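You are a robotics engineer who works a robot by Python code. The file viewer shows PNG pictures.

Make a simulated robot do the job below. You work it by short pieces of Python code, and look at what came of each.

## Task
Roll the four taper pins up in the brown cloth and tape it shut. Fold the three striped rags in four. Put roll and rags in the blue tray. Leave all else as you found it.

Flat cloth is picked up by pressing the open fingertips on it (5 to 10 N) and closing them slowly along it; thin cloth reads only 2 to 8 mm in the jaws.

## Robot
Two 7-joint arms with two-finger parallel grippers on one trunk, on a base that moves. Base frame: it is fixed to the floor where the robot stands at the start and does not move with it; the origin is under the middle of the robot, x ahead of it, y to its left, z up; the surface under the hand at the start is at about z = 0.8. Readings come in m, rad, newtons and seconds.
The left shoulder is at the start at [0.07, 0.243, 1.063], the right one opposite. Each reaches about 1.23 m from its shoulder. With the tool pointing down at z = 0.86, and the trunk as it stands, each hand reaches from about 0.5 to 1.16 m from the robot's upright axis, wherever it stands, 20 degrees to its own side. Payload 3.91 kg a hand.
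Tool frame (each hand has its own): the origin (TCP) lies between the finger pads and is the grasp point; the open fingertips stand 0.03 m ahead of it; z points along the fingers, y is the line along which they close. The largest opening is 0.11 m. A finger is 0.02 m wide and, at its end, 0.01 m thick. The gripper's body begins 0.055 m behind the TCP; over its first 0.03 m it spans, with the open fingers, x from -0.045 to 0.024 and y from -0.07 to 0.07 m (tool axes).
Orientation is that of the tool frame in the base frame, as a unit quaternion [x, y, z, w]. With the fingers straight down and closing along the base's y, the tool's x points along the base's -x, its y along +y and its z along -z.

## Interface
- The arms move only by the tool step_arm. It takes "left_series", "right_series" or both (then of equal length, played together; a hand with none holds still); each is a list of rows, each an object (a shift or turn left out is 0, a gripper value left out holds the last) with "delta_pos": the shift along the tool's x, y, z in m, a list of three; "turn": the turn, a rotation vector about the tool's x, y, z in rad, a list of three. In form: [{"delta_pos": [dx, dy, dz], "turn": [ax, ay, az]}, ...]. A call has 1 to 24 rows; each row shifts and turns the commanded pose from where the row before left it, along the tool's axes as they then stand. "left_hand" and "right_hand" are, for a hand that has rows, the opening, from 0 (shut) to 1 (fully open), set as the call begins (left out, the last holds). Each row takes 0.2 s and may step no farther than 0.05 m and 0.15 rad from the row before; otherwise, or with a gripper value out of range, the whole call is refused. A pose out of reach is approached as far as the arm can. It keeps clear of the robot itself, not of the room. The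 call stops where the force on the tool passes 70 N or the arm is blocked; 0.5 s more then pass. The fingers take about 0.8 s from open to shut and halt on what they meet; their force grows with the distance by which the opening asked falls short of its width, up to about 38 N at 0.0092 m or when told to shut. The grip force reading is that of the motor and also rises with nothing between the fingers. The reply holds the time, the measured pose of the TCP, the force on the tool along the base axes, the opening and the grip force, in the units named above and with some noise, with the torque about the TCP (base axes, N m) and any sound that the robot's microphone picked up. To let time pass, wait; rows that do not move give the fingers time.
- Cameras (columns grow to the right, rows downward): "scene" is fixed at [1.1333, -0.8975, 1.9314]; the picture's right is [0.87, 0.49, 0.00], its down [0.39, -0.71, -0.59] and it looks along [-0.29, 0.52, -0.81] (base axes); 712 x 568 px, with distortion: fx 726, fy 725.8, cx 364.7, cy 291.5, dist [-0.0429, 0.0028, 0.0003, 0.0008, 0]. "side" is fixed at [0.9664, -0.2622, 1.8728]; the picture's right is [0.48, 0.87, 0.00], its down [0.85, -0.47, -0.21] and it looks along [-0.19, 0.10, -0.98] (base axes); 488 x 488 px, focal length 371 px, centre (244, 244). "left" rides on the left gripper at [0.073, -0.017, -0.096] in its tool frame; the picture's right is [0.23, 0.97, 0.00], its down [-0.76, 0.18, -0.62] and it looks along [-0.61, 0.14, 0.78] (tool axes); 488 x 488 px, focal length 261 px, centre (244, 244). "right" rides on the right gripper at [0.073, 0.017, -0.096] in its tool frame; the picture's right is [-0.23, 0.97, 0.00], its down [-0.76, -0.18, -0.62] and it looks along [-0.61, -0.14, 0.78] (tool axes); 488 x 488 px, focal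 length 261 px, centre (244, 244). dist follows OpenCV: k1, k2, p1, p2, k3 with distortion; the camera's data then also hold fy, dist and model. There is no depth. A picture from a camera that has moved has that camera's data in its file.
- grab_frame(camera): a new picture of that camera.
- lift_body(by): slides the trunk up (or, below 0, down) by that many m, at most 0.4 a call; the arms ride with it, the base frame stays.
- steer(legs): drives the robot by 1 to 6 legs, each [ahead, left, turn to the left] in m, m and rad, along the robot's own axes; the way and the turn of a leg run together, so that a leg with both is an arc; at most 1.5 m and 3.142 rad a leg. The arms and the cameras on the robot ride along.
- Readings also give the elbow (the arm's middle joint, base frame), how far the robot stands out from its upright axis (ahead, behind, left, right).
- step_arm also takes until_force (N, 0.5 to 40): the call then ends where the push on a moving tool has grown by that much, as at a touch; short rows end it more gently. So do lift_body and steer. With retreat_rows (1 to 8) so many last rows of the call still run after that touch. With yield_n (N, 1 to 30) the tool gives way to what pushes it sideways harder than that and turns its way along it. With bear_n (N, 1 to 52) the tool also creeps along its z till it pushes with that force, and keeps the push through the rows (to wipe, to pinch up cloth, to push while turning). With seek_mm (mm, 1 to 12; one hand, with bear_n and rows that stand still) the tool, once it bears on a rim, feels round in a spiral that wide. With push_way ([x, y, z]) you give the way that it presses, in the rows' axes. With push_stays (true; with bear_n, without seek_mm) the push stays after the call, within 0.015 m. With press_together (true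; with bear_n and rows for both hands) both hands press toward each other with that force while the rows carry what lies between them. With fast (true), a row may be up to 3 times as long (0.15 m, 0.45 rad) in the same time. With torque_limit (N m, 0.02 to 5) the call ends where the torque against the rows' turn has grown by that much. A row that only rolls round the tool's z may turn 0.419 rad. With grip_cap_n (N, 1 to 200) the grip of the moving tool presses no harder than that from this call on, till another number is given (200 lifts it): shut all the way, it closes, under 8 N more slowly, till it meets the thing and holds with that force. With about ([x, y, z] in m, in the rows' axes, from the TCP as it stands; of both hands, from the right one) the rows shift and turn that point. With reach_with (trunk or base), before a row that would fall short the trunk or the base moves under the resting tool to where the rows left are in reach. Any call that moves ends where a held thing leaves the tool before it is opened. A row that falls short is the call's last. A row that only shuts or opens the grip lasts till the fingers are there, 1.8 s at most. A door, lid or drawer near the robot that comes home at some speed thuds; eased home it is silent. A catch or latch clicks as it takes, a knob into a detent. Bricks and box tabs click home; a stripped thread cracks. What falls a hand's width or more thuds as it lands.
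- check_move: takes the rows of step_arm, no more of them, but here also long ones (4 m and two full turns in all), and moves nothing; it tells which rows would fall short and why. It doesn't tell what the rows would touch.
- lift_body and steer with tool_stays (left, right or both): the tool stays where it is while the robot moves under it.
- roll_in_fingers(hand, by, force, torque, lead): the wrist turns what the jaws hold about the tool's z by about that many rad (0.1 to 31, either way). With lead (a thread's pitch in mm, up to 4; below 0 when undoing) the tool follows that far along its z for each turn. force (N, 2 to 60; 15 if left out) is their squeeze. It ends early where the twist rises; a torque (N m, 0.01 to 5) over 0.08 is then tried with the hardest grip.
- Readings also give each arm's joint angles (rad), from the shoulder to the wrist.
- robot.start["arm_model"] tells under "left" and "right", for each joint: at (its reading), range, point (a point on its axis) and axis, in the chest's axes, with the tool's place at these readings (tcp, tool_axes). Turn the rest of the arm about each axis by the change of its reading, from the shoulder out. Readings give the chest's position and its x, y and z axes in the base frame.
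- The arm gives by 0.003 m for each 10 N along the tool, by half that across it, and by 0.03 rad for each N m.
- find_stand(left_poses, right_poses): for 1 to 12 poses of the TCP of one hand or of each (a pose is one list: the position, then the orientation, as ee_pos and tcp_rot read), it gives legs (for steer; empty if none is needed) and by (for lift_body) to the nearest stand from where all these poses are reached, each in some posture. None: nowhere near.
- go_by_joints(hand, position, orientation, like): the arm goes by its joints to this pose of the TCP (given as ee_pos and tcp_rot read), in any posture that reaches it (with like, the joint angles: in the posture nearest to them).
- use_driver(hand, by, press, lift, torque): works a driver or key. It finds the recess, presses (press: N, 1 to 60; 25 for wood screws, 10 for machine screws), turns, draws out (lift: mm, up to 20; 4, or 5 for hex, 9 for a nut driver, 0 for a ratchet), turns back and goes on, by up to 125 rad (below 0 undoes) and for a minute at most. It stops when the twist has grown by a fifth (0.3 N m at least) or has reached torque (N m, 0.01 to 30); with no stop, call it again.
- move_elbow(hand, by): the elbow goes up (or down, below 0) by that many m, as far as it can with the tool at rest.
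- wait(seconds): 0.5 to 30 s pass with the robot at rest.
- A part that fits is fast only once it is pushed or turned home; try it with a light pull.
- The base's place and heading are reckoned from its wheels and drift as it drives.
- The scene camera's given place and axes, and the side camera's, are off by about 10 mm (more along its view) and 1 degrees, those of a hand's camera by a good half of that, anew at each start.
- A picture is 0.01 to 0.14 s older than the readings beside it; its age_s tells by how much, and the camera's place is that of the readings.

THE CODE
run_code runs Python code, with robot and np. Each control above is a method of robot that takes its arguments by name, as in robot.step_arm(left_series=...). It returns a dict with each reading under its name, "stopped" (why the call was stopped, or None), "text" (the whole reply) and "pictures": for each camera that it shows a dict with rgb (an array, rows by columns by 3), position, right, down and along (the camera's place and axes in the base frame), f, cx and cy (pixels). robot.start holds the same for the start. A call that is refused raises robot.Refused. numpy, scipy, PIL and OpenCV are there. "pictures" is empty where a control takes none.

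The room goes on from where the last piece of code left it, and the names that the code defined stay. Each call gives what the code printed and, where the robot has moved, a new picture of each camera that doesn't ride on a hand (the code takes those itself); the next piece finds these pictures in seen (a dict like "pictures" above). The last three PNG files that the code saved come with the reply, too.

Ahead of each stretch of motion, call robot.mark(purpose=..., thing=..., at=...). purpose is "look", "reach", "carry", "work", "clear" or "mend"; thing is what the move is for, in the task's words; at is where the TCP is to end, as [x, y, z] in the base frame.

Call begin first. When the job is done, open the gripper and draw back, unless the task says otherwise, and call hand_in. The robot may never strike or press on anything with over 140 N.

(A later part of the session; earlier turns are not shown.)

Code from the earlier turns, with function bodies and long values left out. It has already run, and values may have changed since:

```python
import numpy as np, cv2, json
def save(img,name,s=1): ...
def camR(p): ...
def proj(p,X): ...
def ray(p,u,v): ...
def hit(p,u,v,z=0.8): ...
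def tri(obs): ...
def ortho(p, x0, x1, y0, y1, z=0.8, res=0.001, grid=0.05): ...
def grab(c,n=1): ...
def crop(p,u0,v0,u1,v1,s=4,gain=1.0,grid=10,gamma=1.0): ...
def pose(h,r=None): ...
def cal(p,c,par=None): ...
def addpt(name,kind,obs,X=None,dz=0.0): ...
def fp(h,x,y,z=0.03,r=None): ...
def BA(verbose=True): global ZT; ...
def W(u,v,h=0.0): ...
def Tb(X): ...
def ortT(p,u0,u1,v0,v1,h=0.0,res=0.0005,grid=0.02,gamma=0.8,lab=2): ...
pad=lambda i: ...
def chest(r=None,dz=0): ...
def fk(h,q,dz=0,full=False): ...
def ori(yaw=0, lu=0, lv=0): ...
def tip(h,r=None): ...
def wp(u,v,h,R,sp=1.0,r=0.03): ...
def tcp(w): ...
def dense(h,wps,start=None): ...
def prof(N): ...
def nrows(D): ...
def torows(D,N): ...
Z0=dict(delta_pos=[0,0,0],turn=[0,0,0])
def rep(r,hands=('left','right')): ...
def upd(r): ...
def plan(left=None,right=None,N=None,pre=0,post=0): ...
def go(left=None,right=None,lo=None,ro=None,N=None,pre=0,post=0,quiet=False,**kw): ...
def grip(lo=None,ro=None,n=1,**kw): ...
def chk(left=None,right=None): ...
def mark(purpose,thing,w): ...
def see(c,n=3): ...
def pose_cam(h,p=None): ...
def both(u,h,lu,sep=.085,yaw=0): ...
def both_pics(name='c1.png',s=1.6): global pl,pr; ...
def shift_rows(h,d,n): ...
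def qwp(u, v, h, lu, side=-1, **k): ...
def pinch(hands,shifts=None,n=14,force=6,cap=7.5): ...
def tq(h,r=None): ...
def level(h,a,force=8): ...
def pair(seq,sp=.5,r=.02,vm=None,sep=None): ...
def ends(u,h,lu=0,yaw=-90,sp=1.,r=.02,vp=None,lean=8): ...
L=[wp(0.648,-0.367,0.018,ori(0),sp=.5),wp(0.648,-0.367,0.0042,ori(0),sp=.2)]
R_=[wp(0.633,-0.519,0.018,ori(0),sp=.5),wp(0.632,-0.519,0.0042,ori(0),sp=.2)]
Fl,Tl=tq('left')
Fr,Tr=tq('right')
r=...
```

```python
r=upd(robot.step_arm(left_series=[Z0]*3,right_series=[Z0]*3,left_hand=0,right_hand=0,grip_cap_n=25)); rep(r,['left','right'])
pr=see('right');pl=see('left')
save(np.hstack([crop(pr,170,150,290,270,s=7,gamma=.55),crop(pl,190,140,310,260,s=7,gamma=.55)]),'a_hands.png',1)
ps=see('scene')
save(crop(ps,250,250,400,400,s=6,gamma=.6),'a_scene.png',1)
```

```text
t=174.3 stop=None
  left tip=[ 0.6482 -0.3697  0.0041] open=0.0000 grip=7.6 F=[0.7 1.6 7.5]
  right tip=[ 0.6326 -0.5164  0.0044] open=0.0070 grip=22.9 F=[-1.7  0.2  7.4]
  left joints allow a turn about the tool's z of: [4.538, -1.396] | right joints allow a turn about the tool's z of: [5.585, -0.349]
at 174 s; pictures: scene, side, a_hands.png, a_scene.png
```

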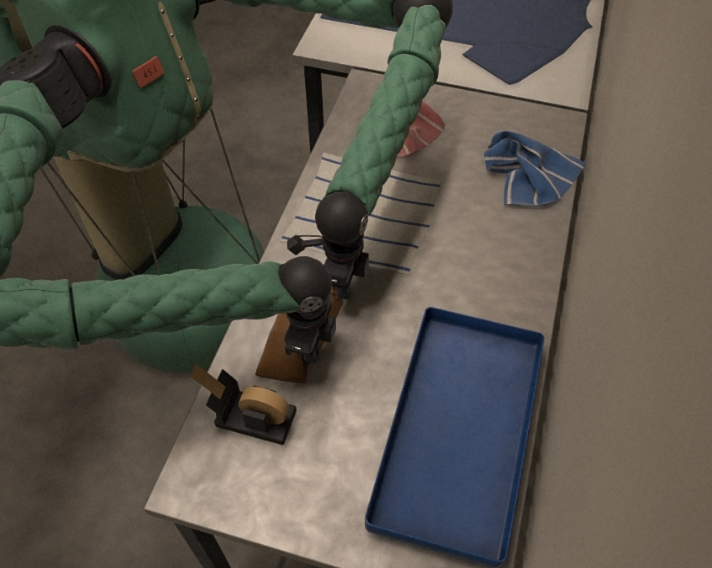

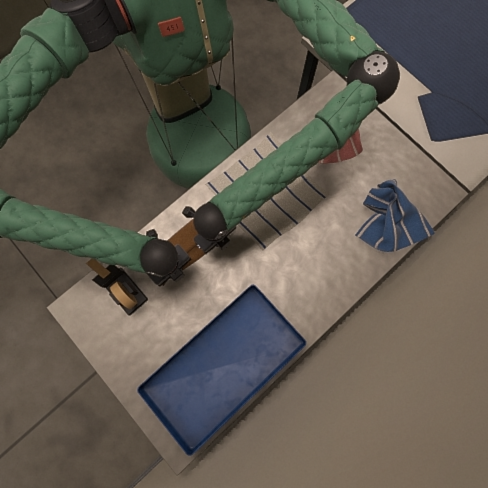

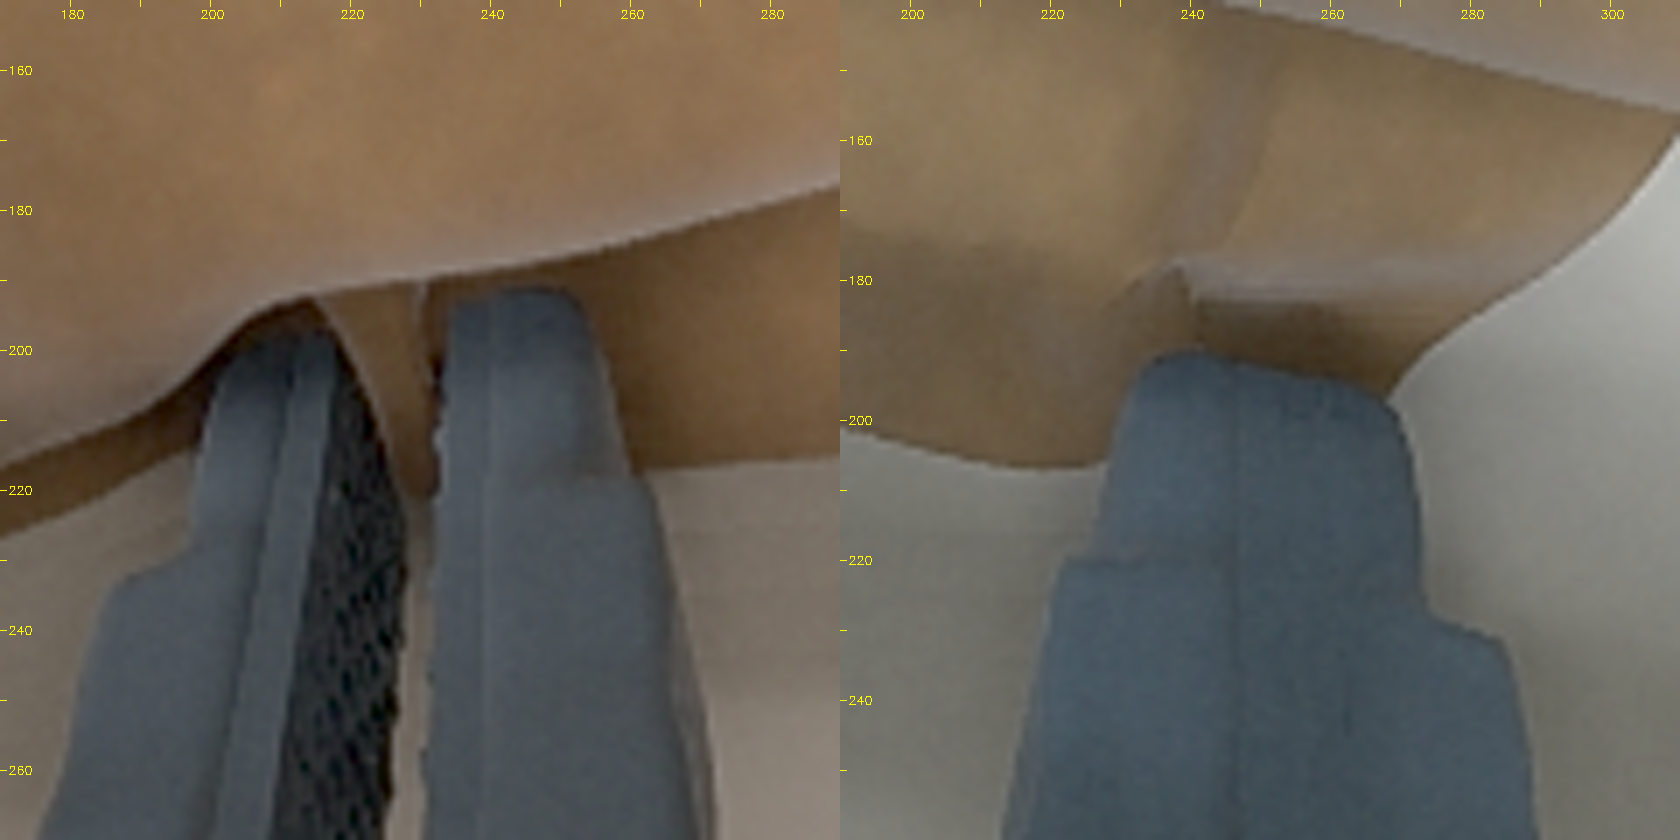

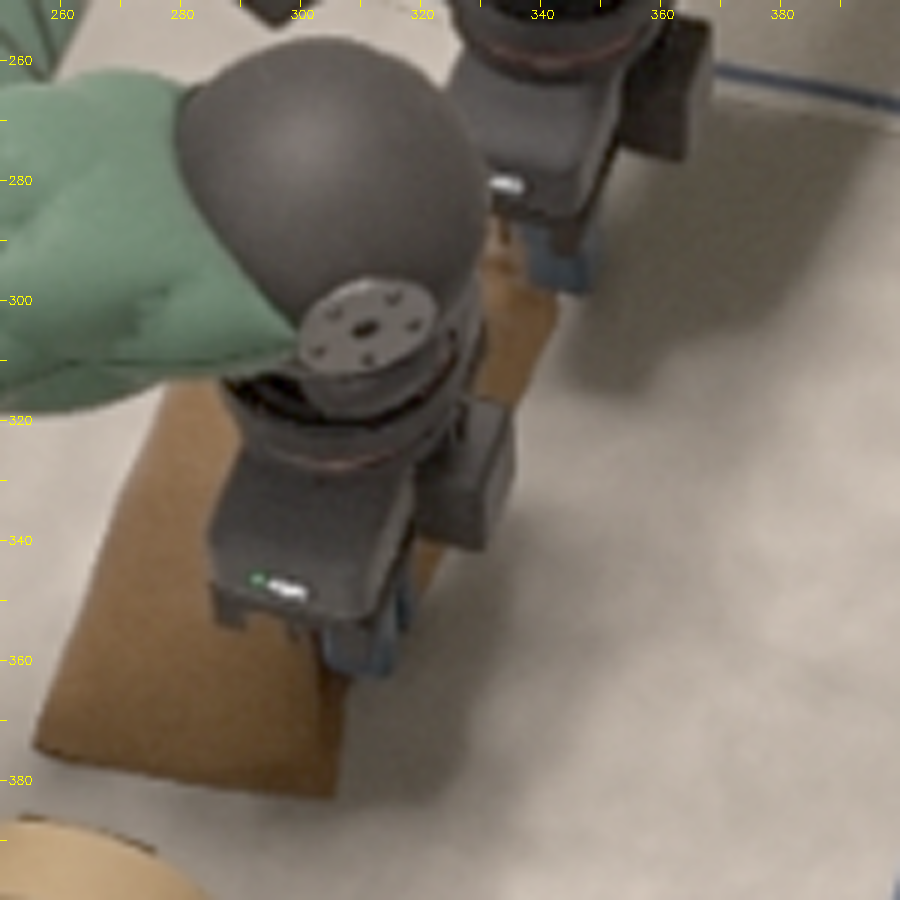

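```python
pd=see('side')
a=ortT(ps,0.50,0.70,-0.62,-0.28,h=0.004,res=0.0004,grid=0.02,gamma=.6)
b=ortT(pr,0.50,0.70,-0.62,-0.28,h=0.004,res=0.0004,grid=0.02,gamma=.7)
c=ortT(pl,0.50,0.70,-0.62,-0.28,h=0.004,res=0.0004,grid=0.02,gamma=.6)
d=ortT(pd,0.50,0.70,-0.62,-0.28,h=0.004,res=0.0004,grid=0.02,gamma=.6)
save(np.vstack([np.hstack([a,d]),np.hstack([c,b])]),'a_ort.png',1)
```

```text
at 174 s; pictures: a_ort.png
```

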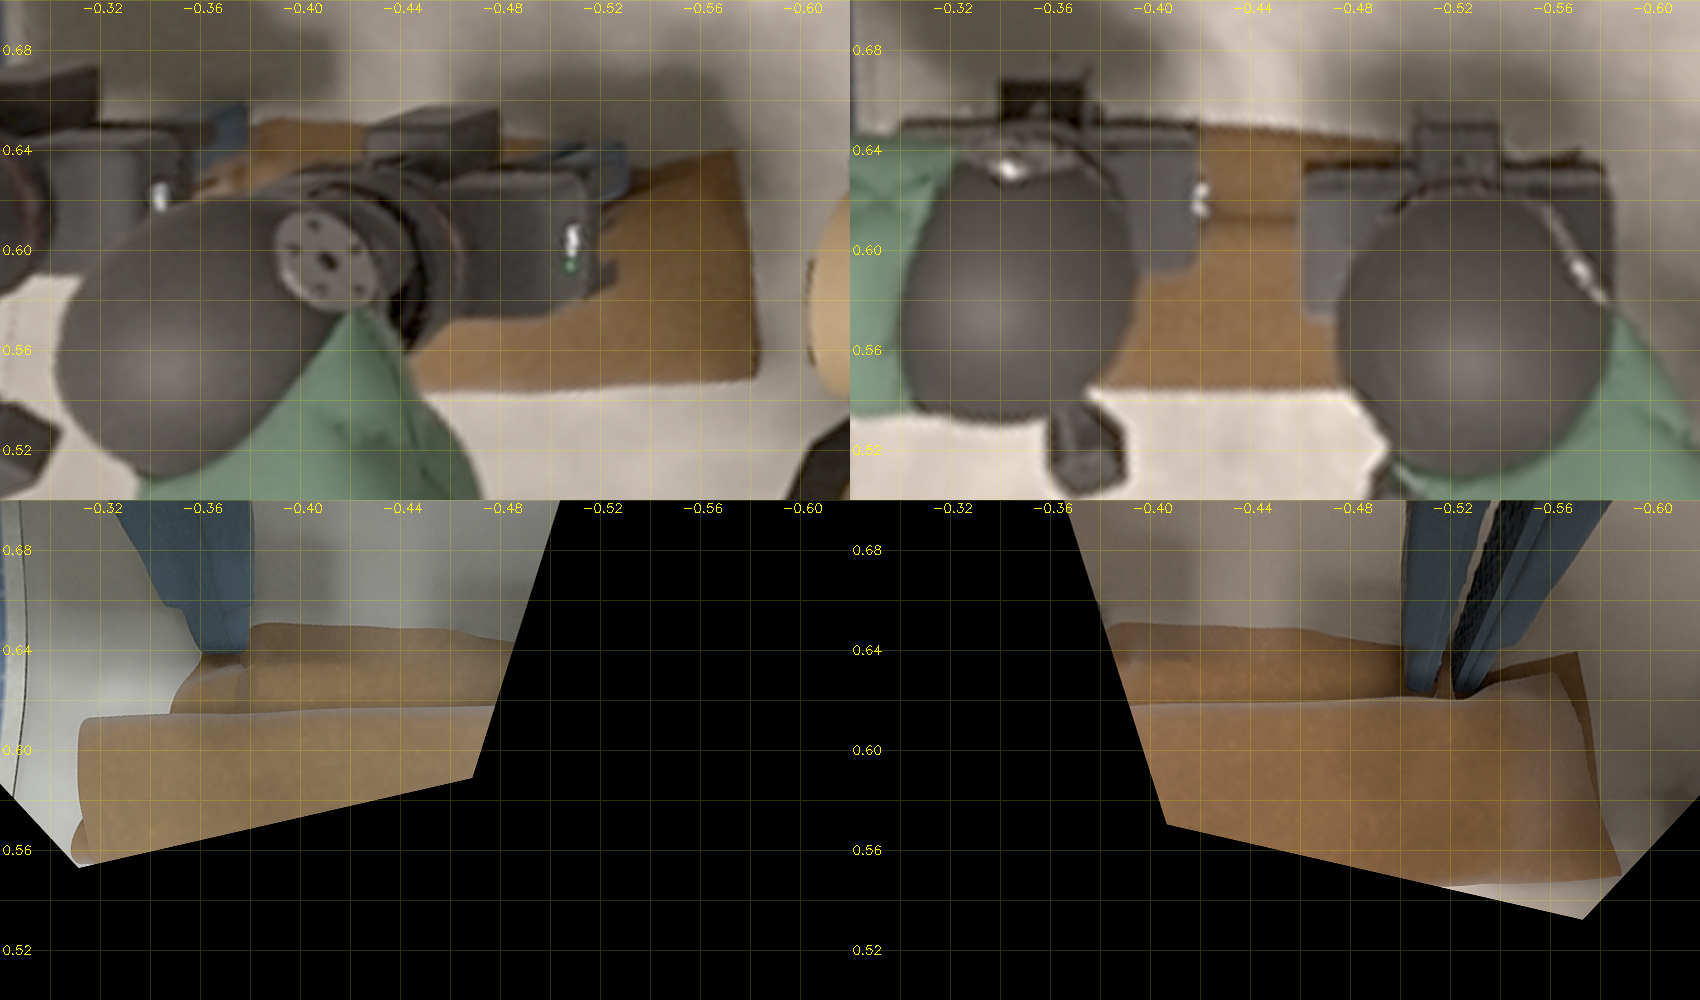

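```python
w=wp(0.645,-0.369,0.020,ori(0),sp=.4)
mark('mend','brown cloth: loose end, left pinch shut empty',w)
r=go(left=[w],lo=0.04,pre=0,post=1)
pl=see('left');pr=see('right');ps=see('scene')
save(crop(pl,130,80,370,280,s=5,gamma=.55),'a_hands.png',1)
c=ortT(pl,0.56,0.68,-0.50,-0.30,h=0.004,res=0.0002,grid=0.01,gamma=.6)
save(c,'a_ort.png',1)
```

```text
t=175.1 stop=None
  left tip=[ 0.645  -0.3689  0.0176] open=0.0400 grip=0.0 F=[ 0.1  0.5 -0.5]
  left joints allow a turn about the tool's z of: [4.538, -1.396]
at 175 s; pictures: scene, side, a_hands.png, a_ort.png
```

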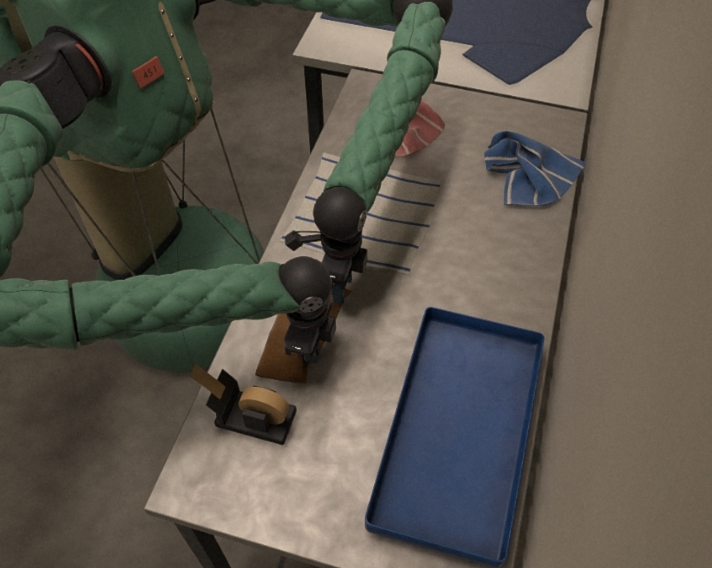

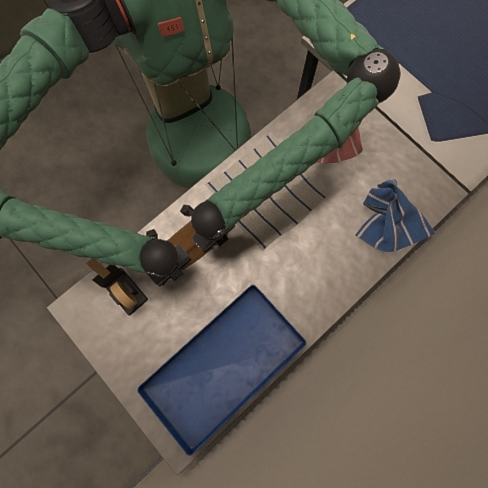

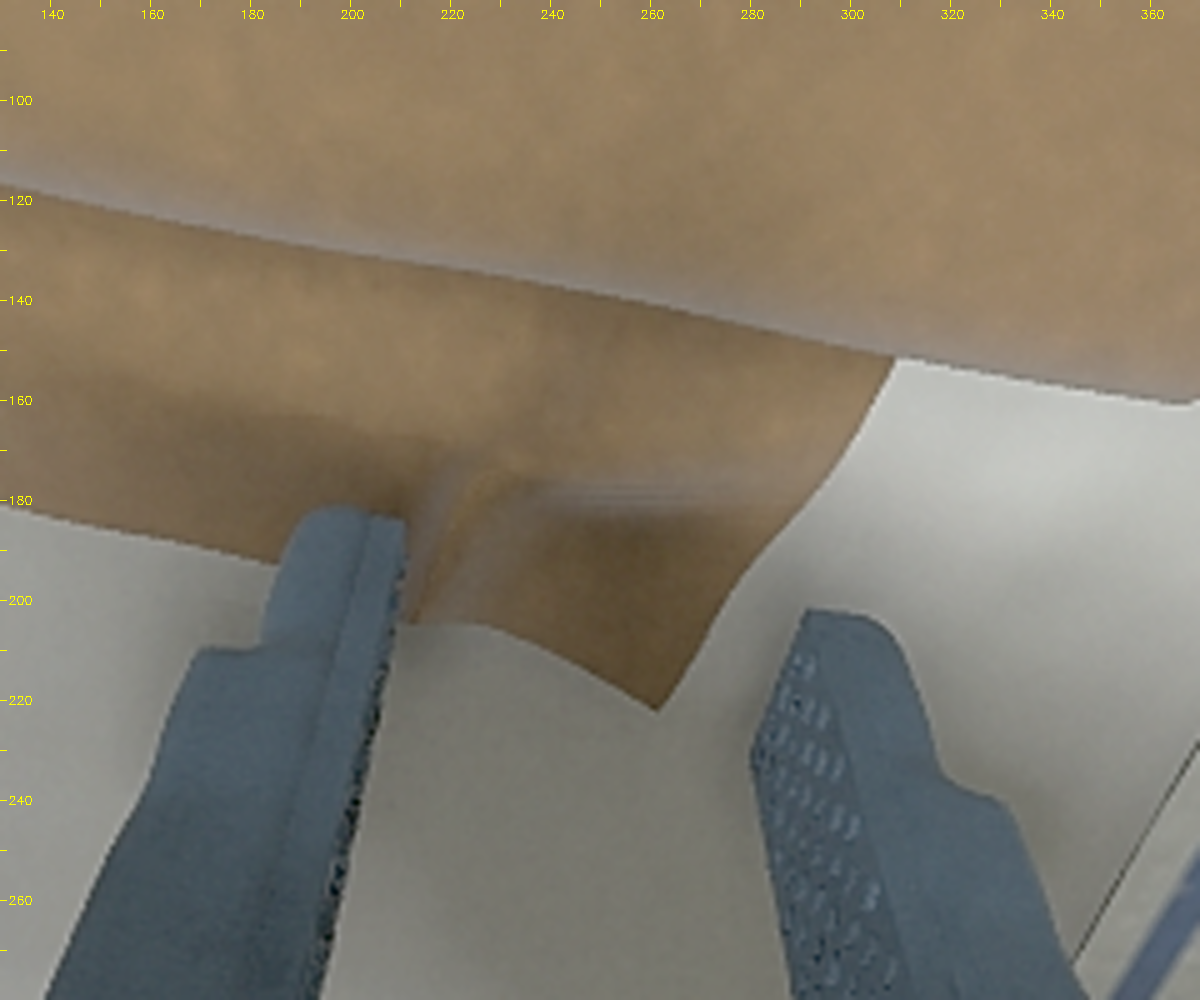

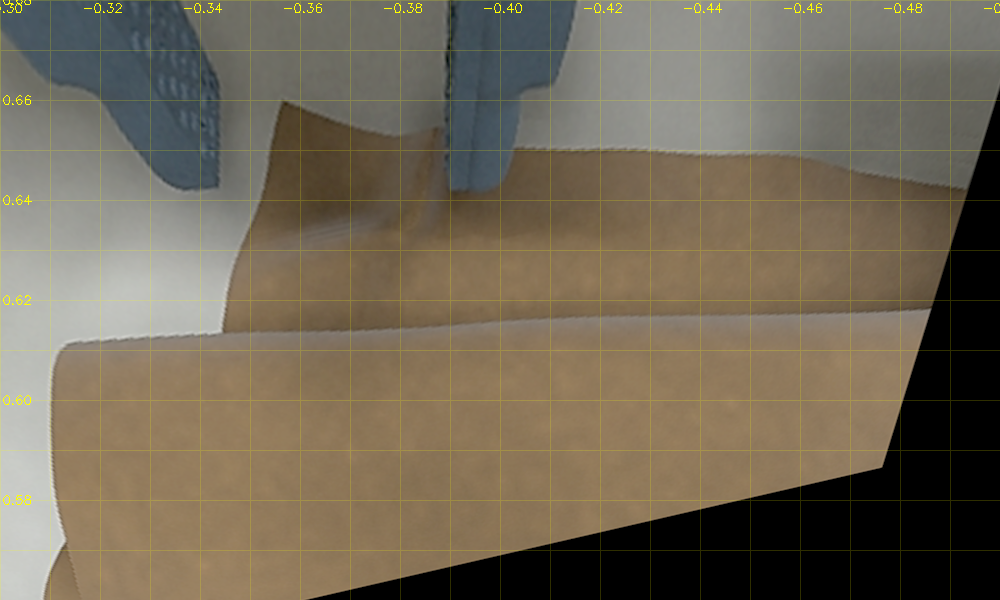

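```python
L=[wp(0.644,-0.385,0.019,ori(0,0,-0.4),sp=.3),wp(0.644,-0.386,0.0055,ori(0,0,-0.4),sp=.2)]
R_=[wp(0.632,-0.5165,0.0125,ori(0,-3,-14),sp=.3)]
print(ori(0,0,-0.4).apply([0,1,0]))
print(chk(left=L,right=R_)['text'])
```

```text
[-0.22324468  0.97473744  0.00698126]
every row is in reach
every row is in reach
at 175 s; pictures: scene, side
```

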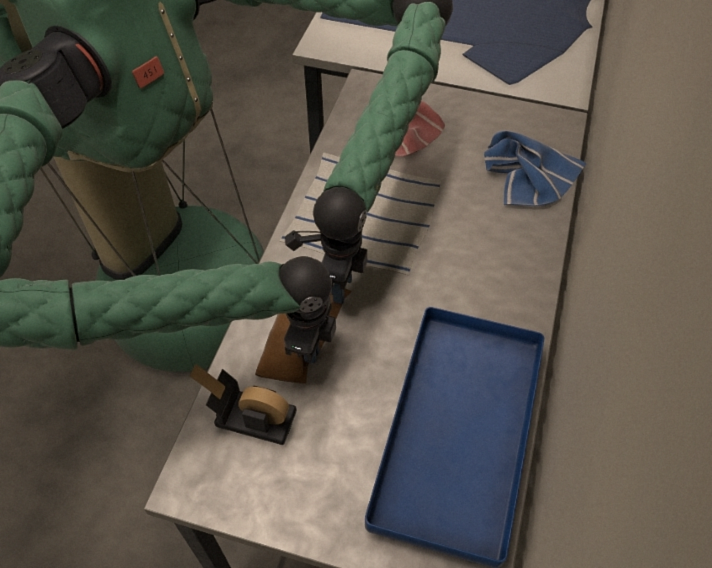

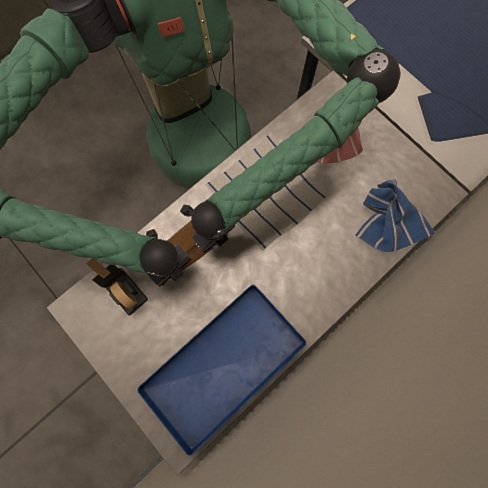

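```python
L=[wp(0.644,-0.385,0.019,ori(0,0,0.36),sp=.3),wp(0.644,-0.386,0.0045,ori(0,0,0.36),sp=.2)]
mark('mend','brown cloth: pinch the loose end again',L[-1])
r=go(left=L,right=R_,lo=0.036)
r=upd(robot.step_arm(left_series=[Z0]*4,bear_n=7)); rep(r,['left','right'])
Fl,Tl=tq('left')
both_pics('a_hands.png')
```

```text
t=176.3 stop=None
  left tip=[ 0.6449 -0.3862  0.0045] open=0.0359 grip=0.1 F=[0.1 0.3 0.2]
  right tip=[ 0.6319 -0.5161  0.0096] open=0.0067 grip=22.9 F=[-1.  -0.1 -0.5]
  left joints allow a turn about the tool's z of: [4.538, -1.396] | right joints allow a turn about the tool's z of: [5.76, -0.175]
t=177.3 stop=None
  left tip=[ 0.6442 -0.3862  0.0042] open=0.0359 grip=0.1 F=[ 0.7 -0.4  7.8]
  right tip=[ 0.6318 -0.5161  0.0095] open=0.0067 grip=23.0 F=[-1.1 -0.2 -0.2]
  left joints allow a turn about the tool's z of: [4.538, -1.745]
left F tool [-0.7 -0.4 -7.8] T about tips [-0.146  0.021 -0.   ] centre of push y=0.0187 x=0.0027 y axis rise -0.0057 z [-0.0027 -0.0057 -1.    ]
at 177 s; pictures: scene, side, a_hands.png
```

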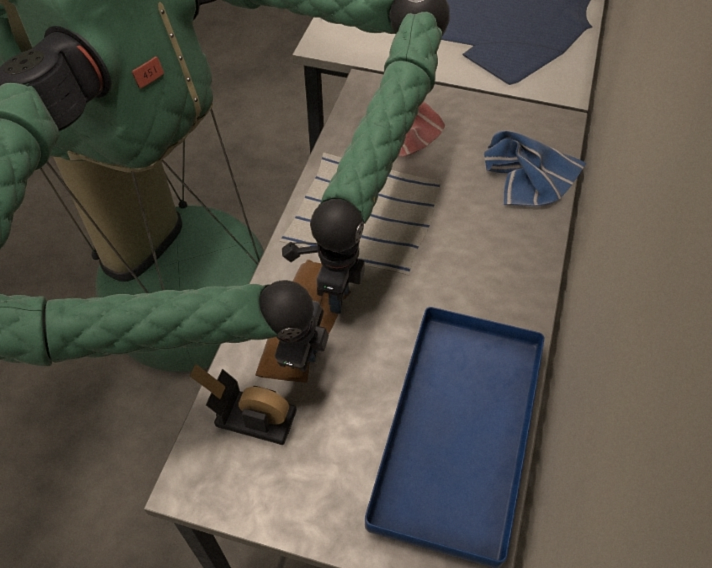

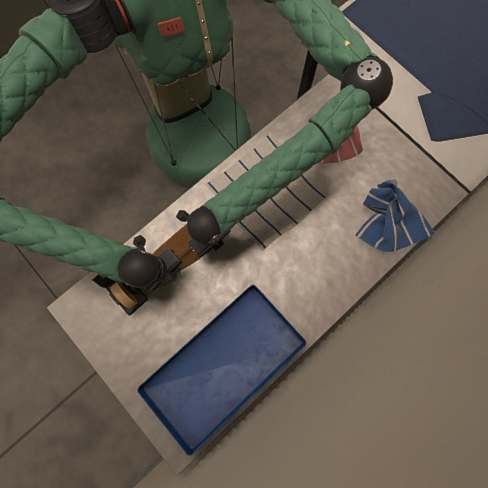

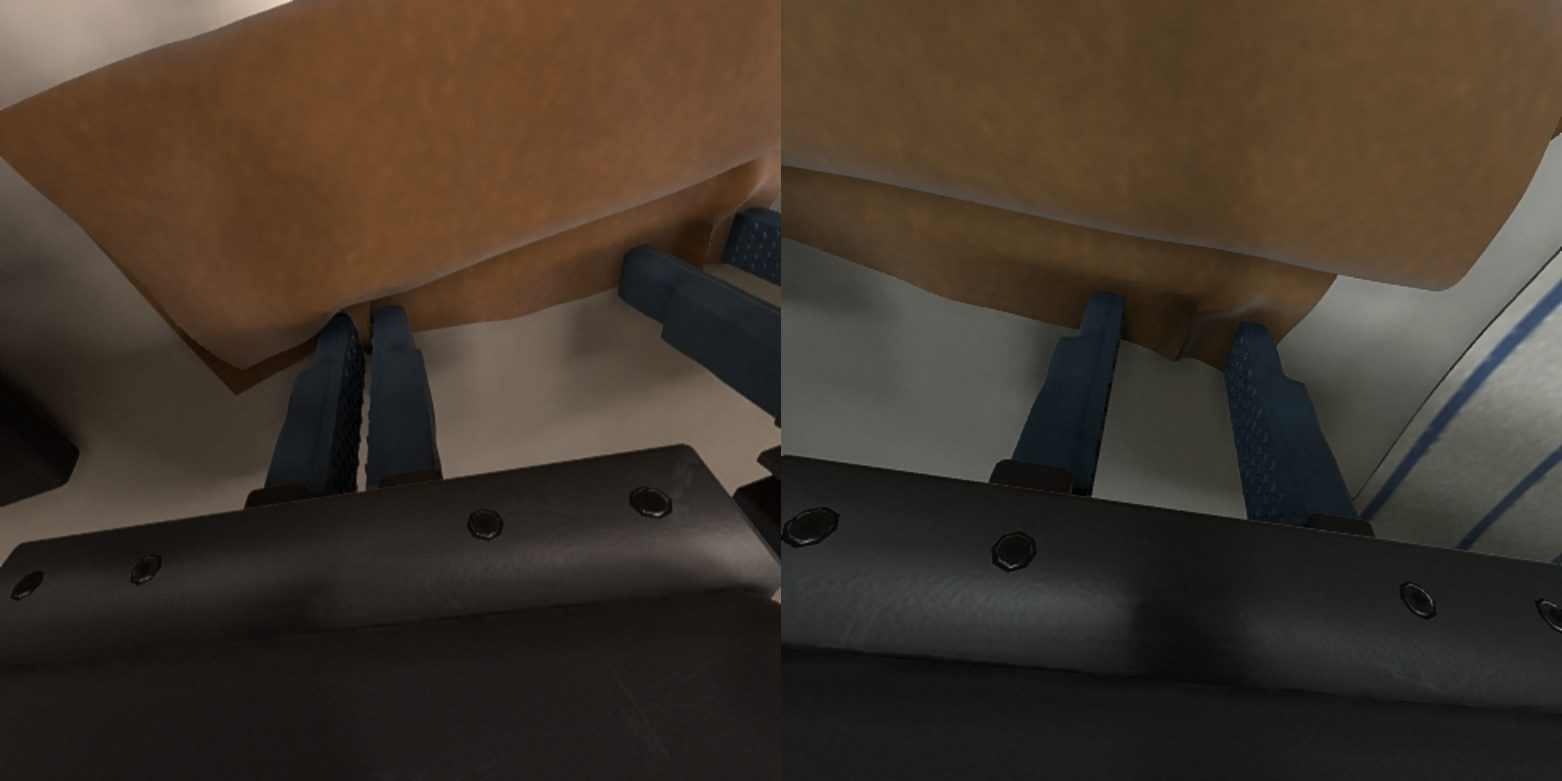

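```python
Fl,Tl=level('left',-0.006,7)
n=12
r=upd(robot.step_arm(left_series=shift_rows('left',[0,-0.004,0],n),left_hand=0,bear_n=7,grip_cap_n=7.5)); rep(r,['left','right'])
both_pics('a_hands.png')
```

```text
left F tool [ 1.2 -0.6 -6.4] T about tips [-0.121 -0.029 -0.03 ] centre of push y=0.0189 x=-0.0045 y axis rise -0.0015 z [-0.0042 -0.0015 -1.    ]
t=183.0 stop=None
  left tip=[ 0.6442 -0.3904  0.0041] open=0.0024 grip=8.5 F=[-0.3  0.2  7.8]
  right tip=[ 0.6315 -0.5161  0.0099] open=0.0070 grip=23.2 F=[-0.5  2.  -0.6]
  left joints allow a turn about the tool's z of: [4.538, -1.396]
at 183 s; pictures: scene, side, a_hands.png
```

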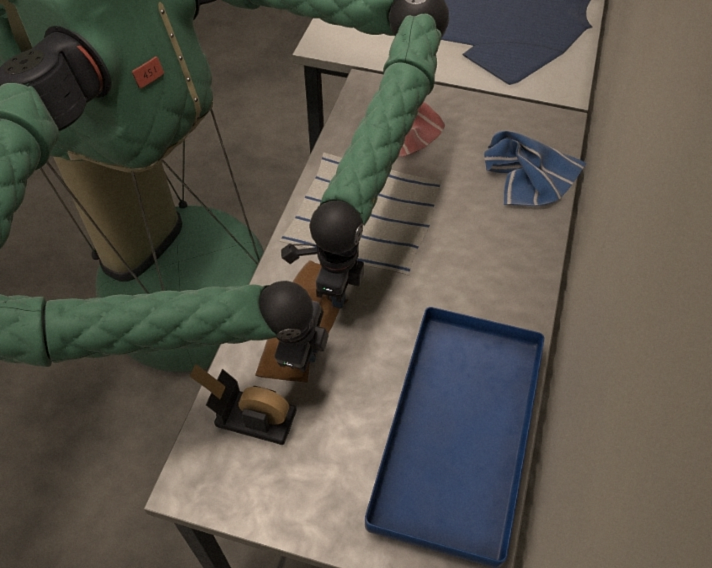

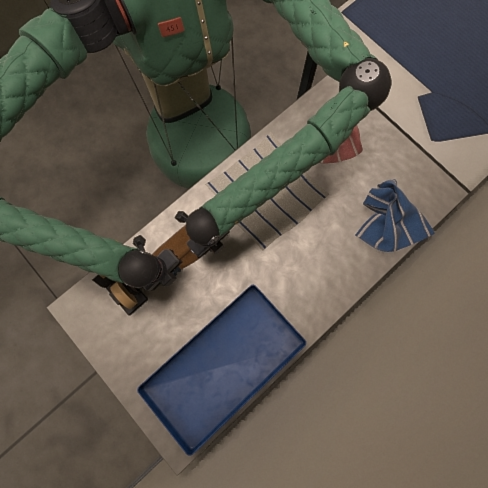

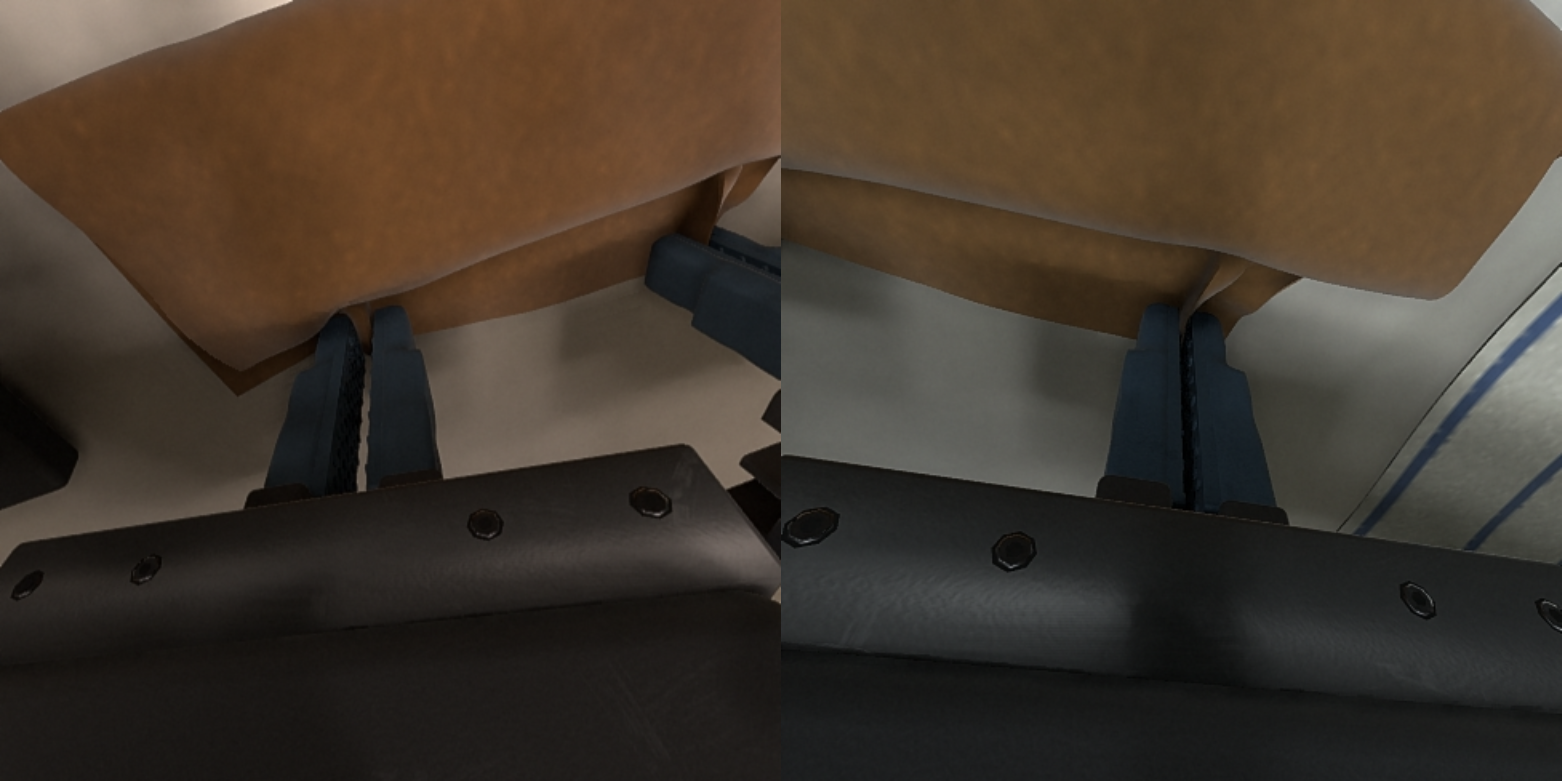

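```python
def cwp(u,v,h,lu,lv=0,side=1,**k):
    R=ori(0,lu,lv); w=wp(u,v,h,R,**k); w['p']=w['p']-R.apply([side*.01,0,0]); return w
def corner(h,side=1):
    P,R=pose(h); return Tb(P+R.apply([side*.01,0,.03]))
print(corner('left'),corner('right'))
dh=0.003
L=[cwp(0.630,-0.391,0.015+dh,-10,1,sp=.25,r=.005),cwp(0.620,-0.392,0.0245+dh,-25,2,sp=.25,r=.005),cwp(0.608,-0.392,0.026+dh,-38,3,sp=.25)]
R_=[cwp(0.6205,-0.516,0.013,-8,-14,sp=.25,r=.003),cwp(0.617,-0.516,0.018,-20,-13,sp=.25,r=.003),cwp(0.612,-0.516,0.023,-32,-12,sp=.25)]
print(chk(left=L,right=R_)['text'])
mark('work','brown cloth: fold the loose end over the bundle',L[-1])
r=go(left=L,right=R_,lo=0,ro=0,pre=1,post=2,grip_cap_n=25)
print(corner('left'),corner('right'))
both_pics('a_hands.png')
ps=see('scene'); pd=see('side')
save(np.hstack([crop(ps,230,250,380,400,s=6,gamma=.6),crop(pd,130,200,240,310,s=900/110,gamma=.6)[:900]]),'a_scene.png',1)
```

```text
[ 0.63419579 -0.39043753  0.00416073] [ 0.62150541 -0.51602821  0.00923857]
every row is in reach
every row is in reach
t=185.2 stop=None
  left tip=[ 0.6169 -0.3916  0.0318] open=0.0022 grip=21.4 F=[-0.1  0.8 -0.3]
  right tip=[ 0.6206 -0.516   0.0283] open=0.0070 grip=23.0 F=[-0.1 -0.7 -1.1]
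  left joints allow a turn about the tool's z of: [5.236, -1.396] | right joints allow a turn about the tool's z of: [5.585, -0.349]
[ 0.60896905 -0.39164369  0.02564813] [ 0.61208582 -0.51608373  0.02295668]
at 185 s; pictures: scene, side, a_hands.png, a_scene.png
```

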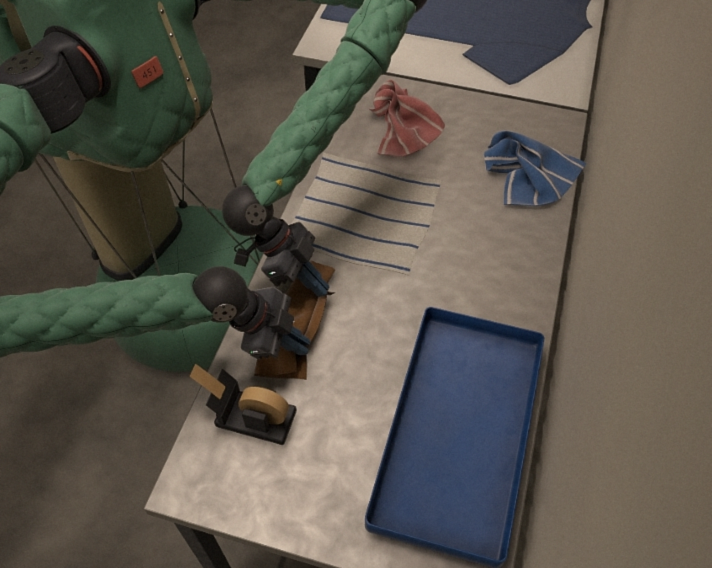

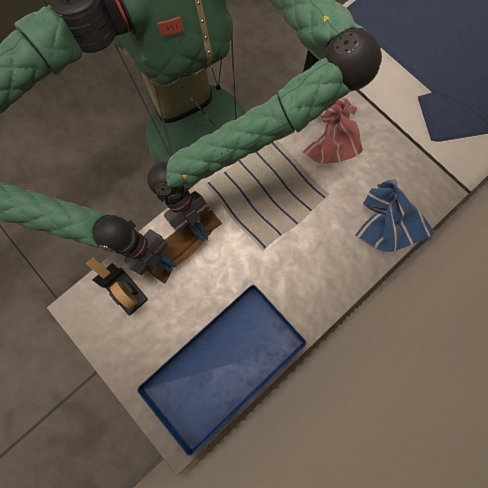

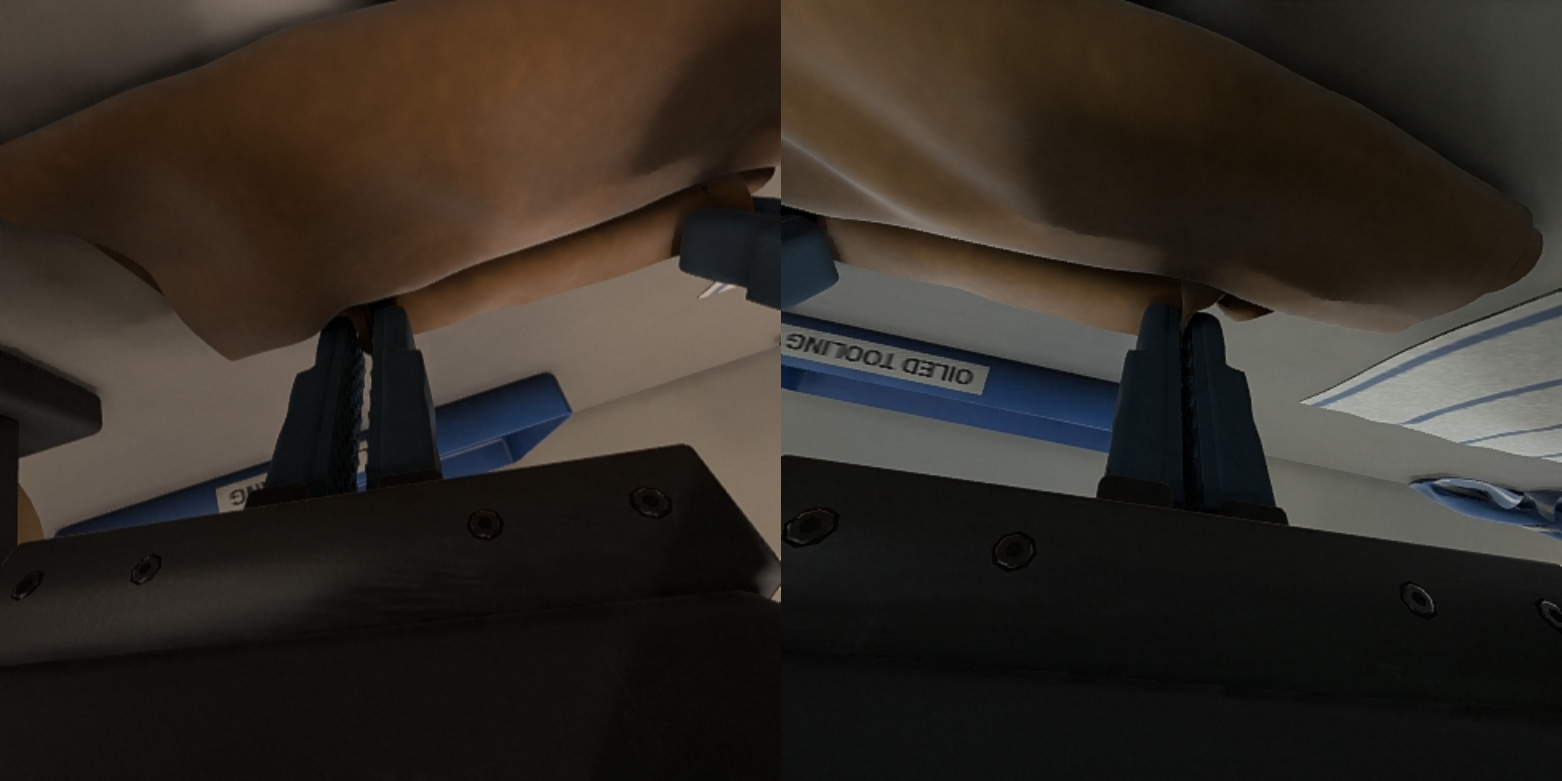

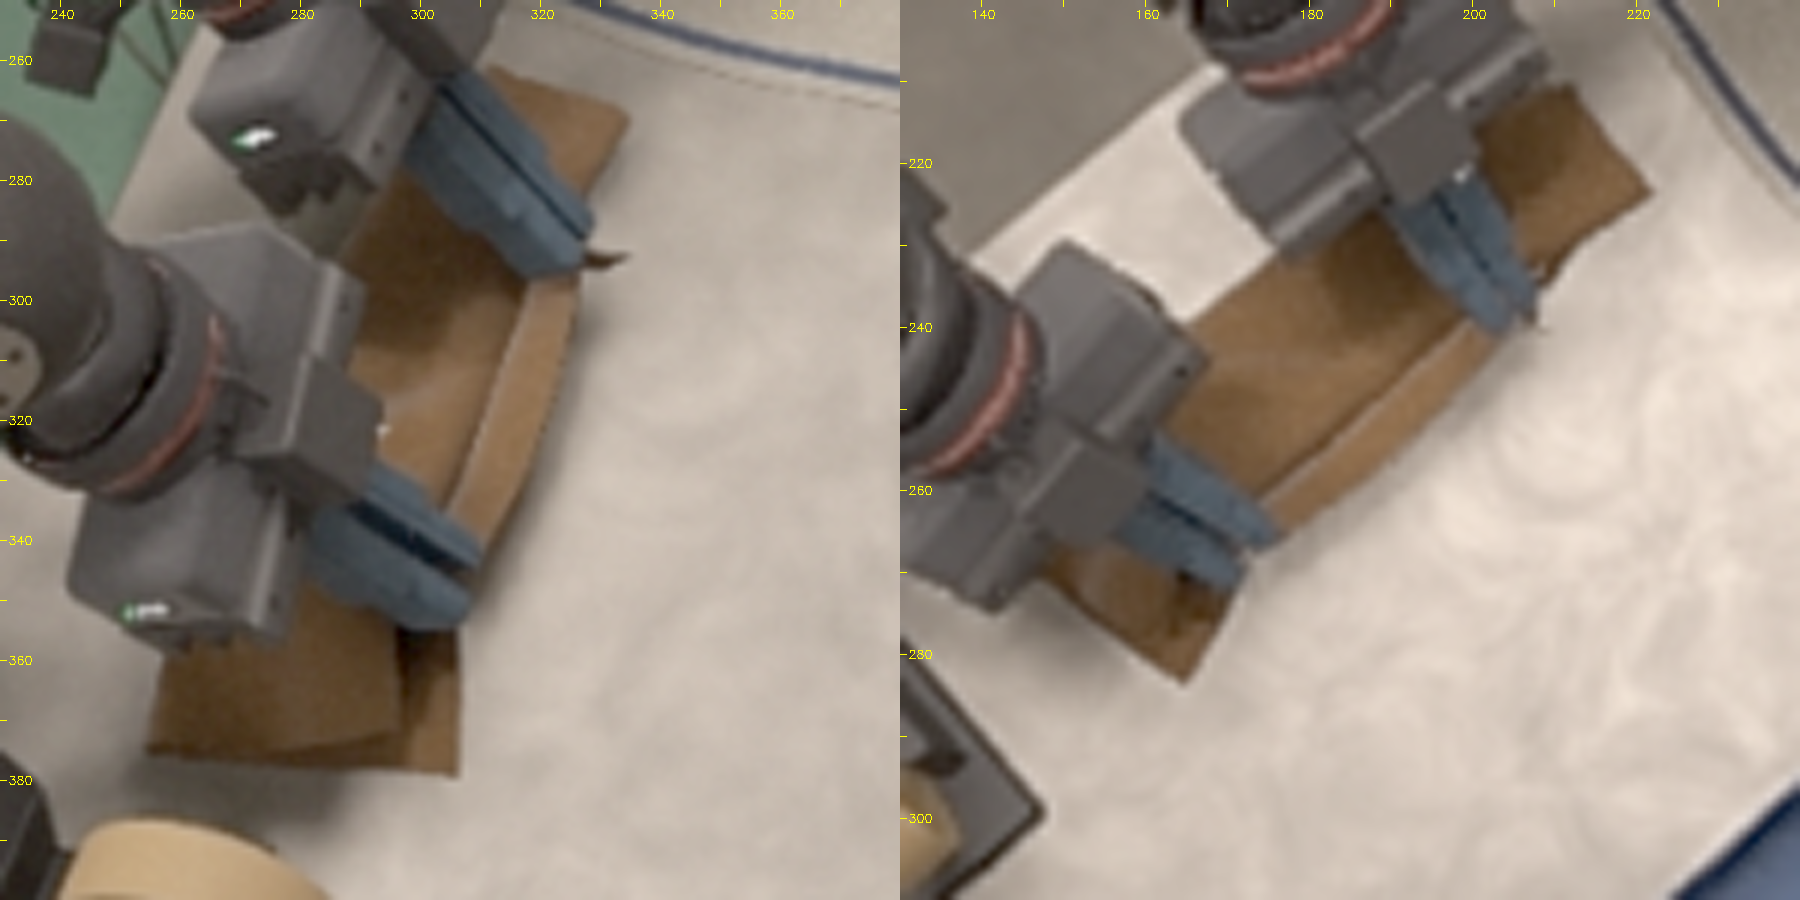

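```python
a=ortT(ps,0.50,0.70,-0.62,-0.28,h=0.02,res=0.0004,grid=0.02,gamma=.6)
d=ortT(pd,0.50,0.70,-0.62,-0.28,h=0.02,res=0.0004,grid=0.02,gamma=.6)
b=ortT(pr,0.50,0.70,-0.62,-0.28,h=0.02,res=0.0004,grid=0.02,gamma=.5)
c=ortT(pl,0.50,0.70,-0.62,-0.28,h=0.02,res=0.0004,grid=0.02,gamma=.45)
save(np.vstack([np.hstack([a,d]),np.hstack([c,b])]),'a_ort.png',1)
save(np.hstack([crop(pr,0,0,488,300,s=2,gamma=.5),crop(pl,0,0,488,300,s=2,gamma=.45)]),'a_hands.png',1)
```

```text
at 185 s; pictures: a_ort.png, a_hands.png
```

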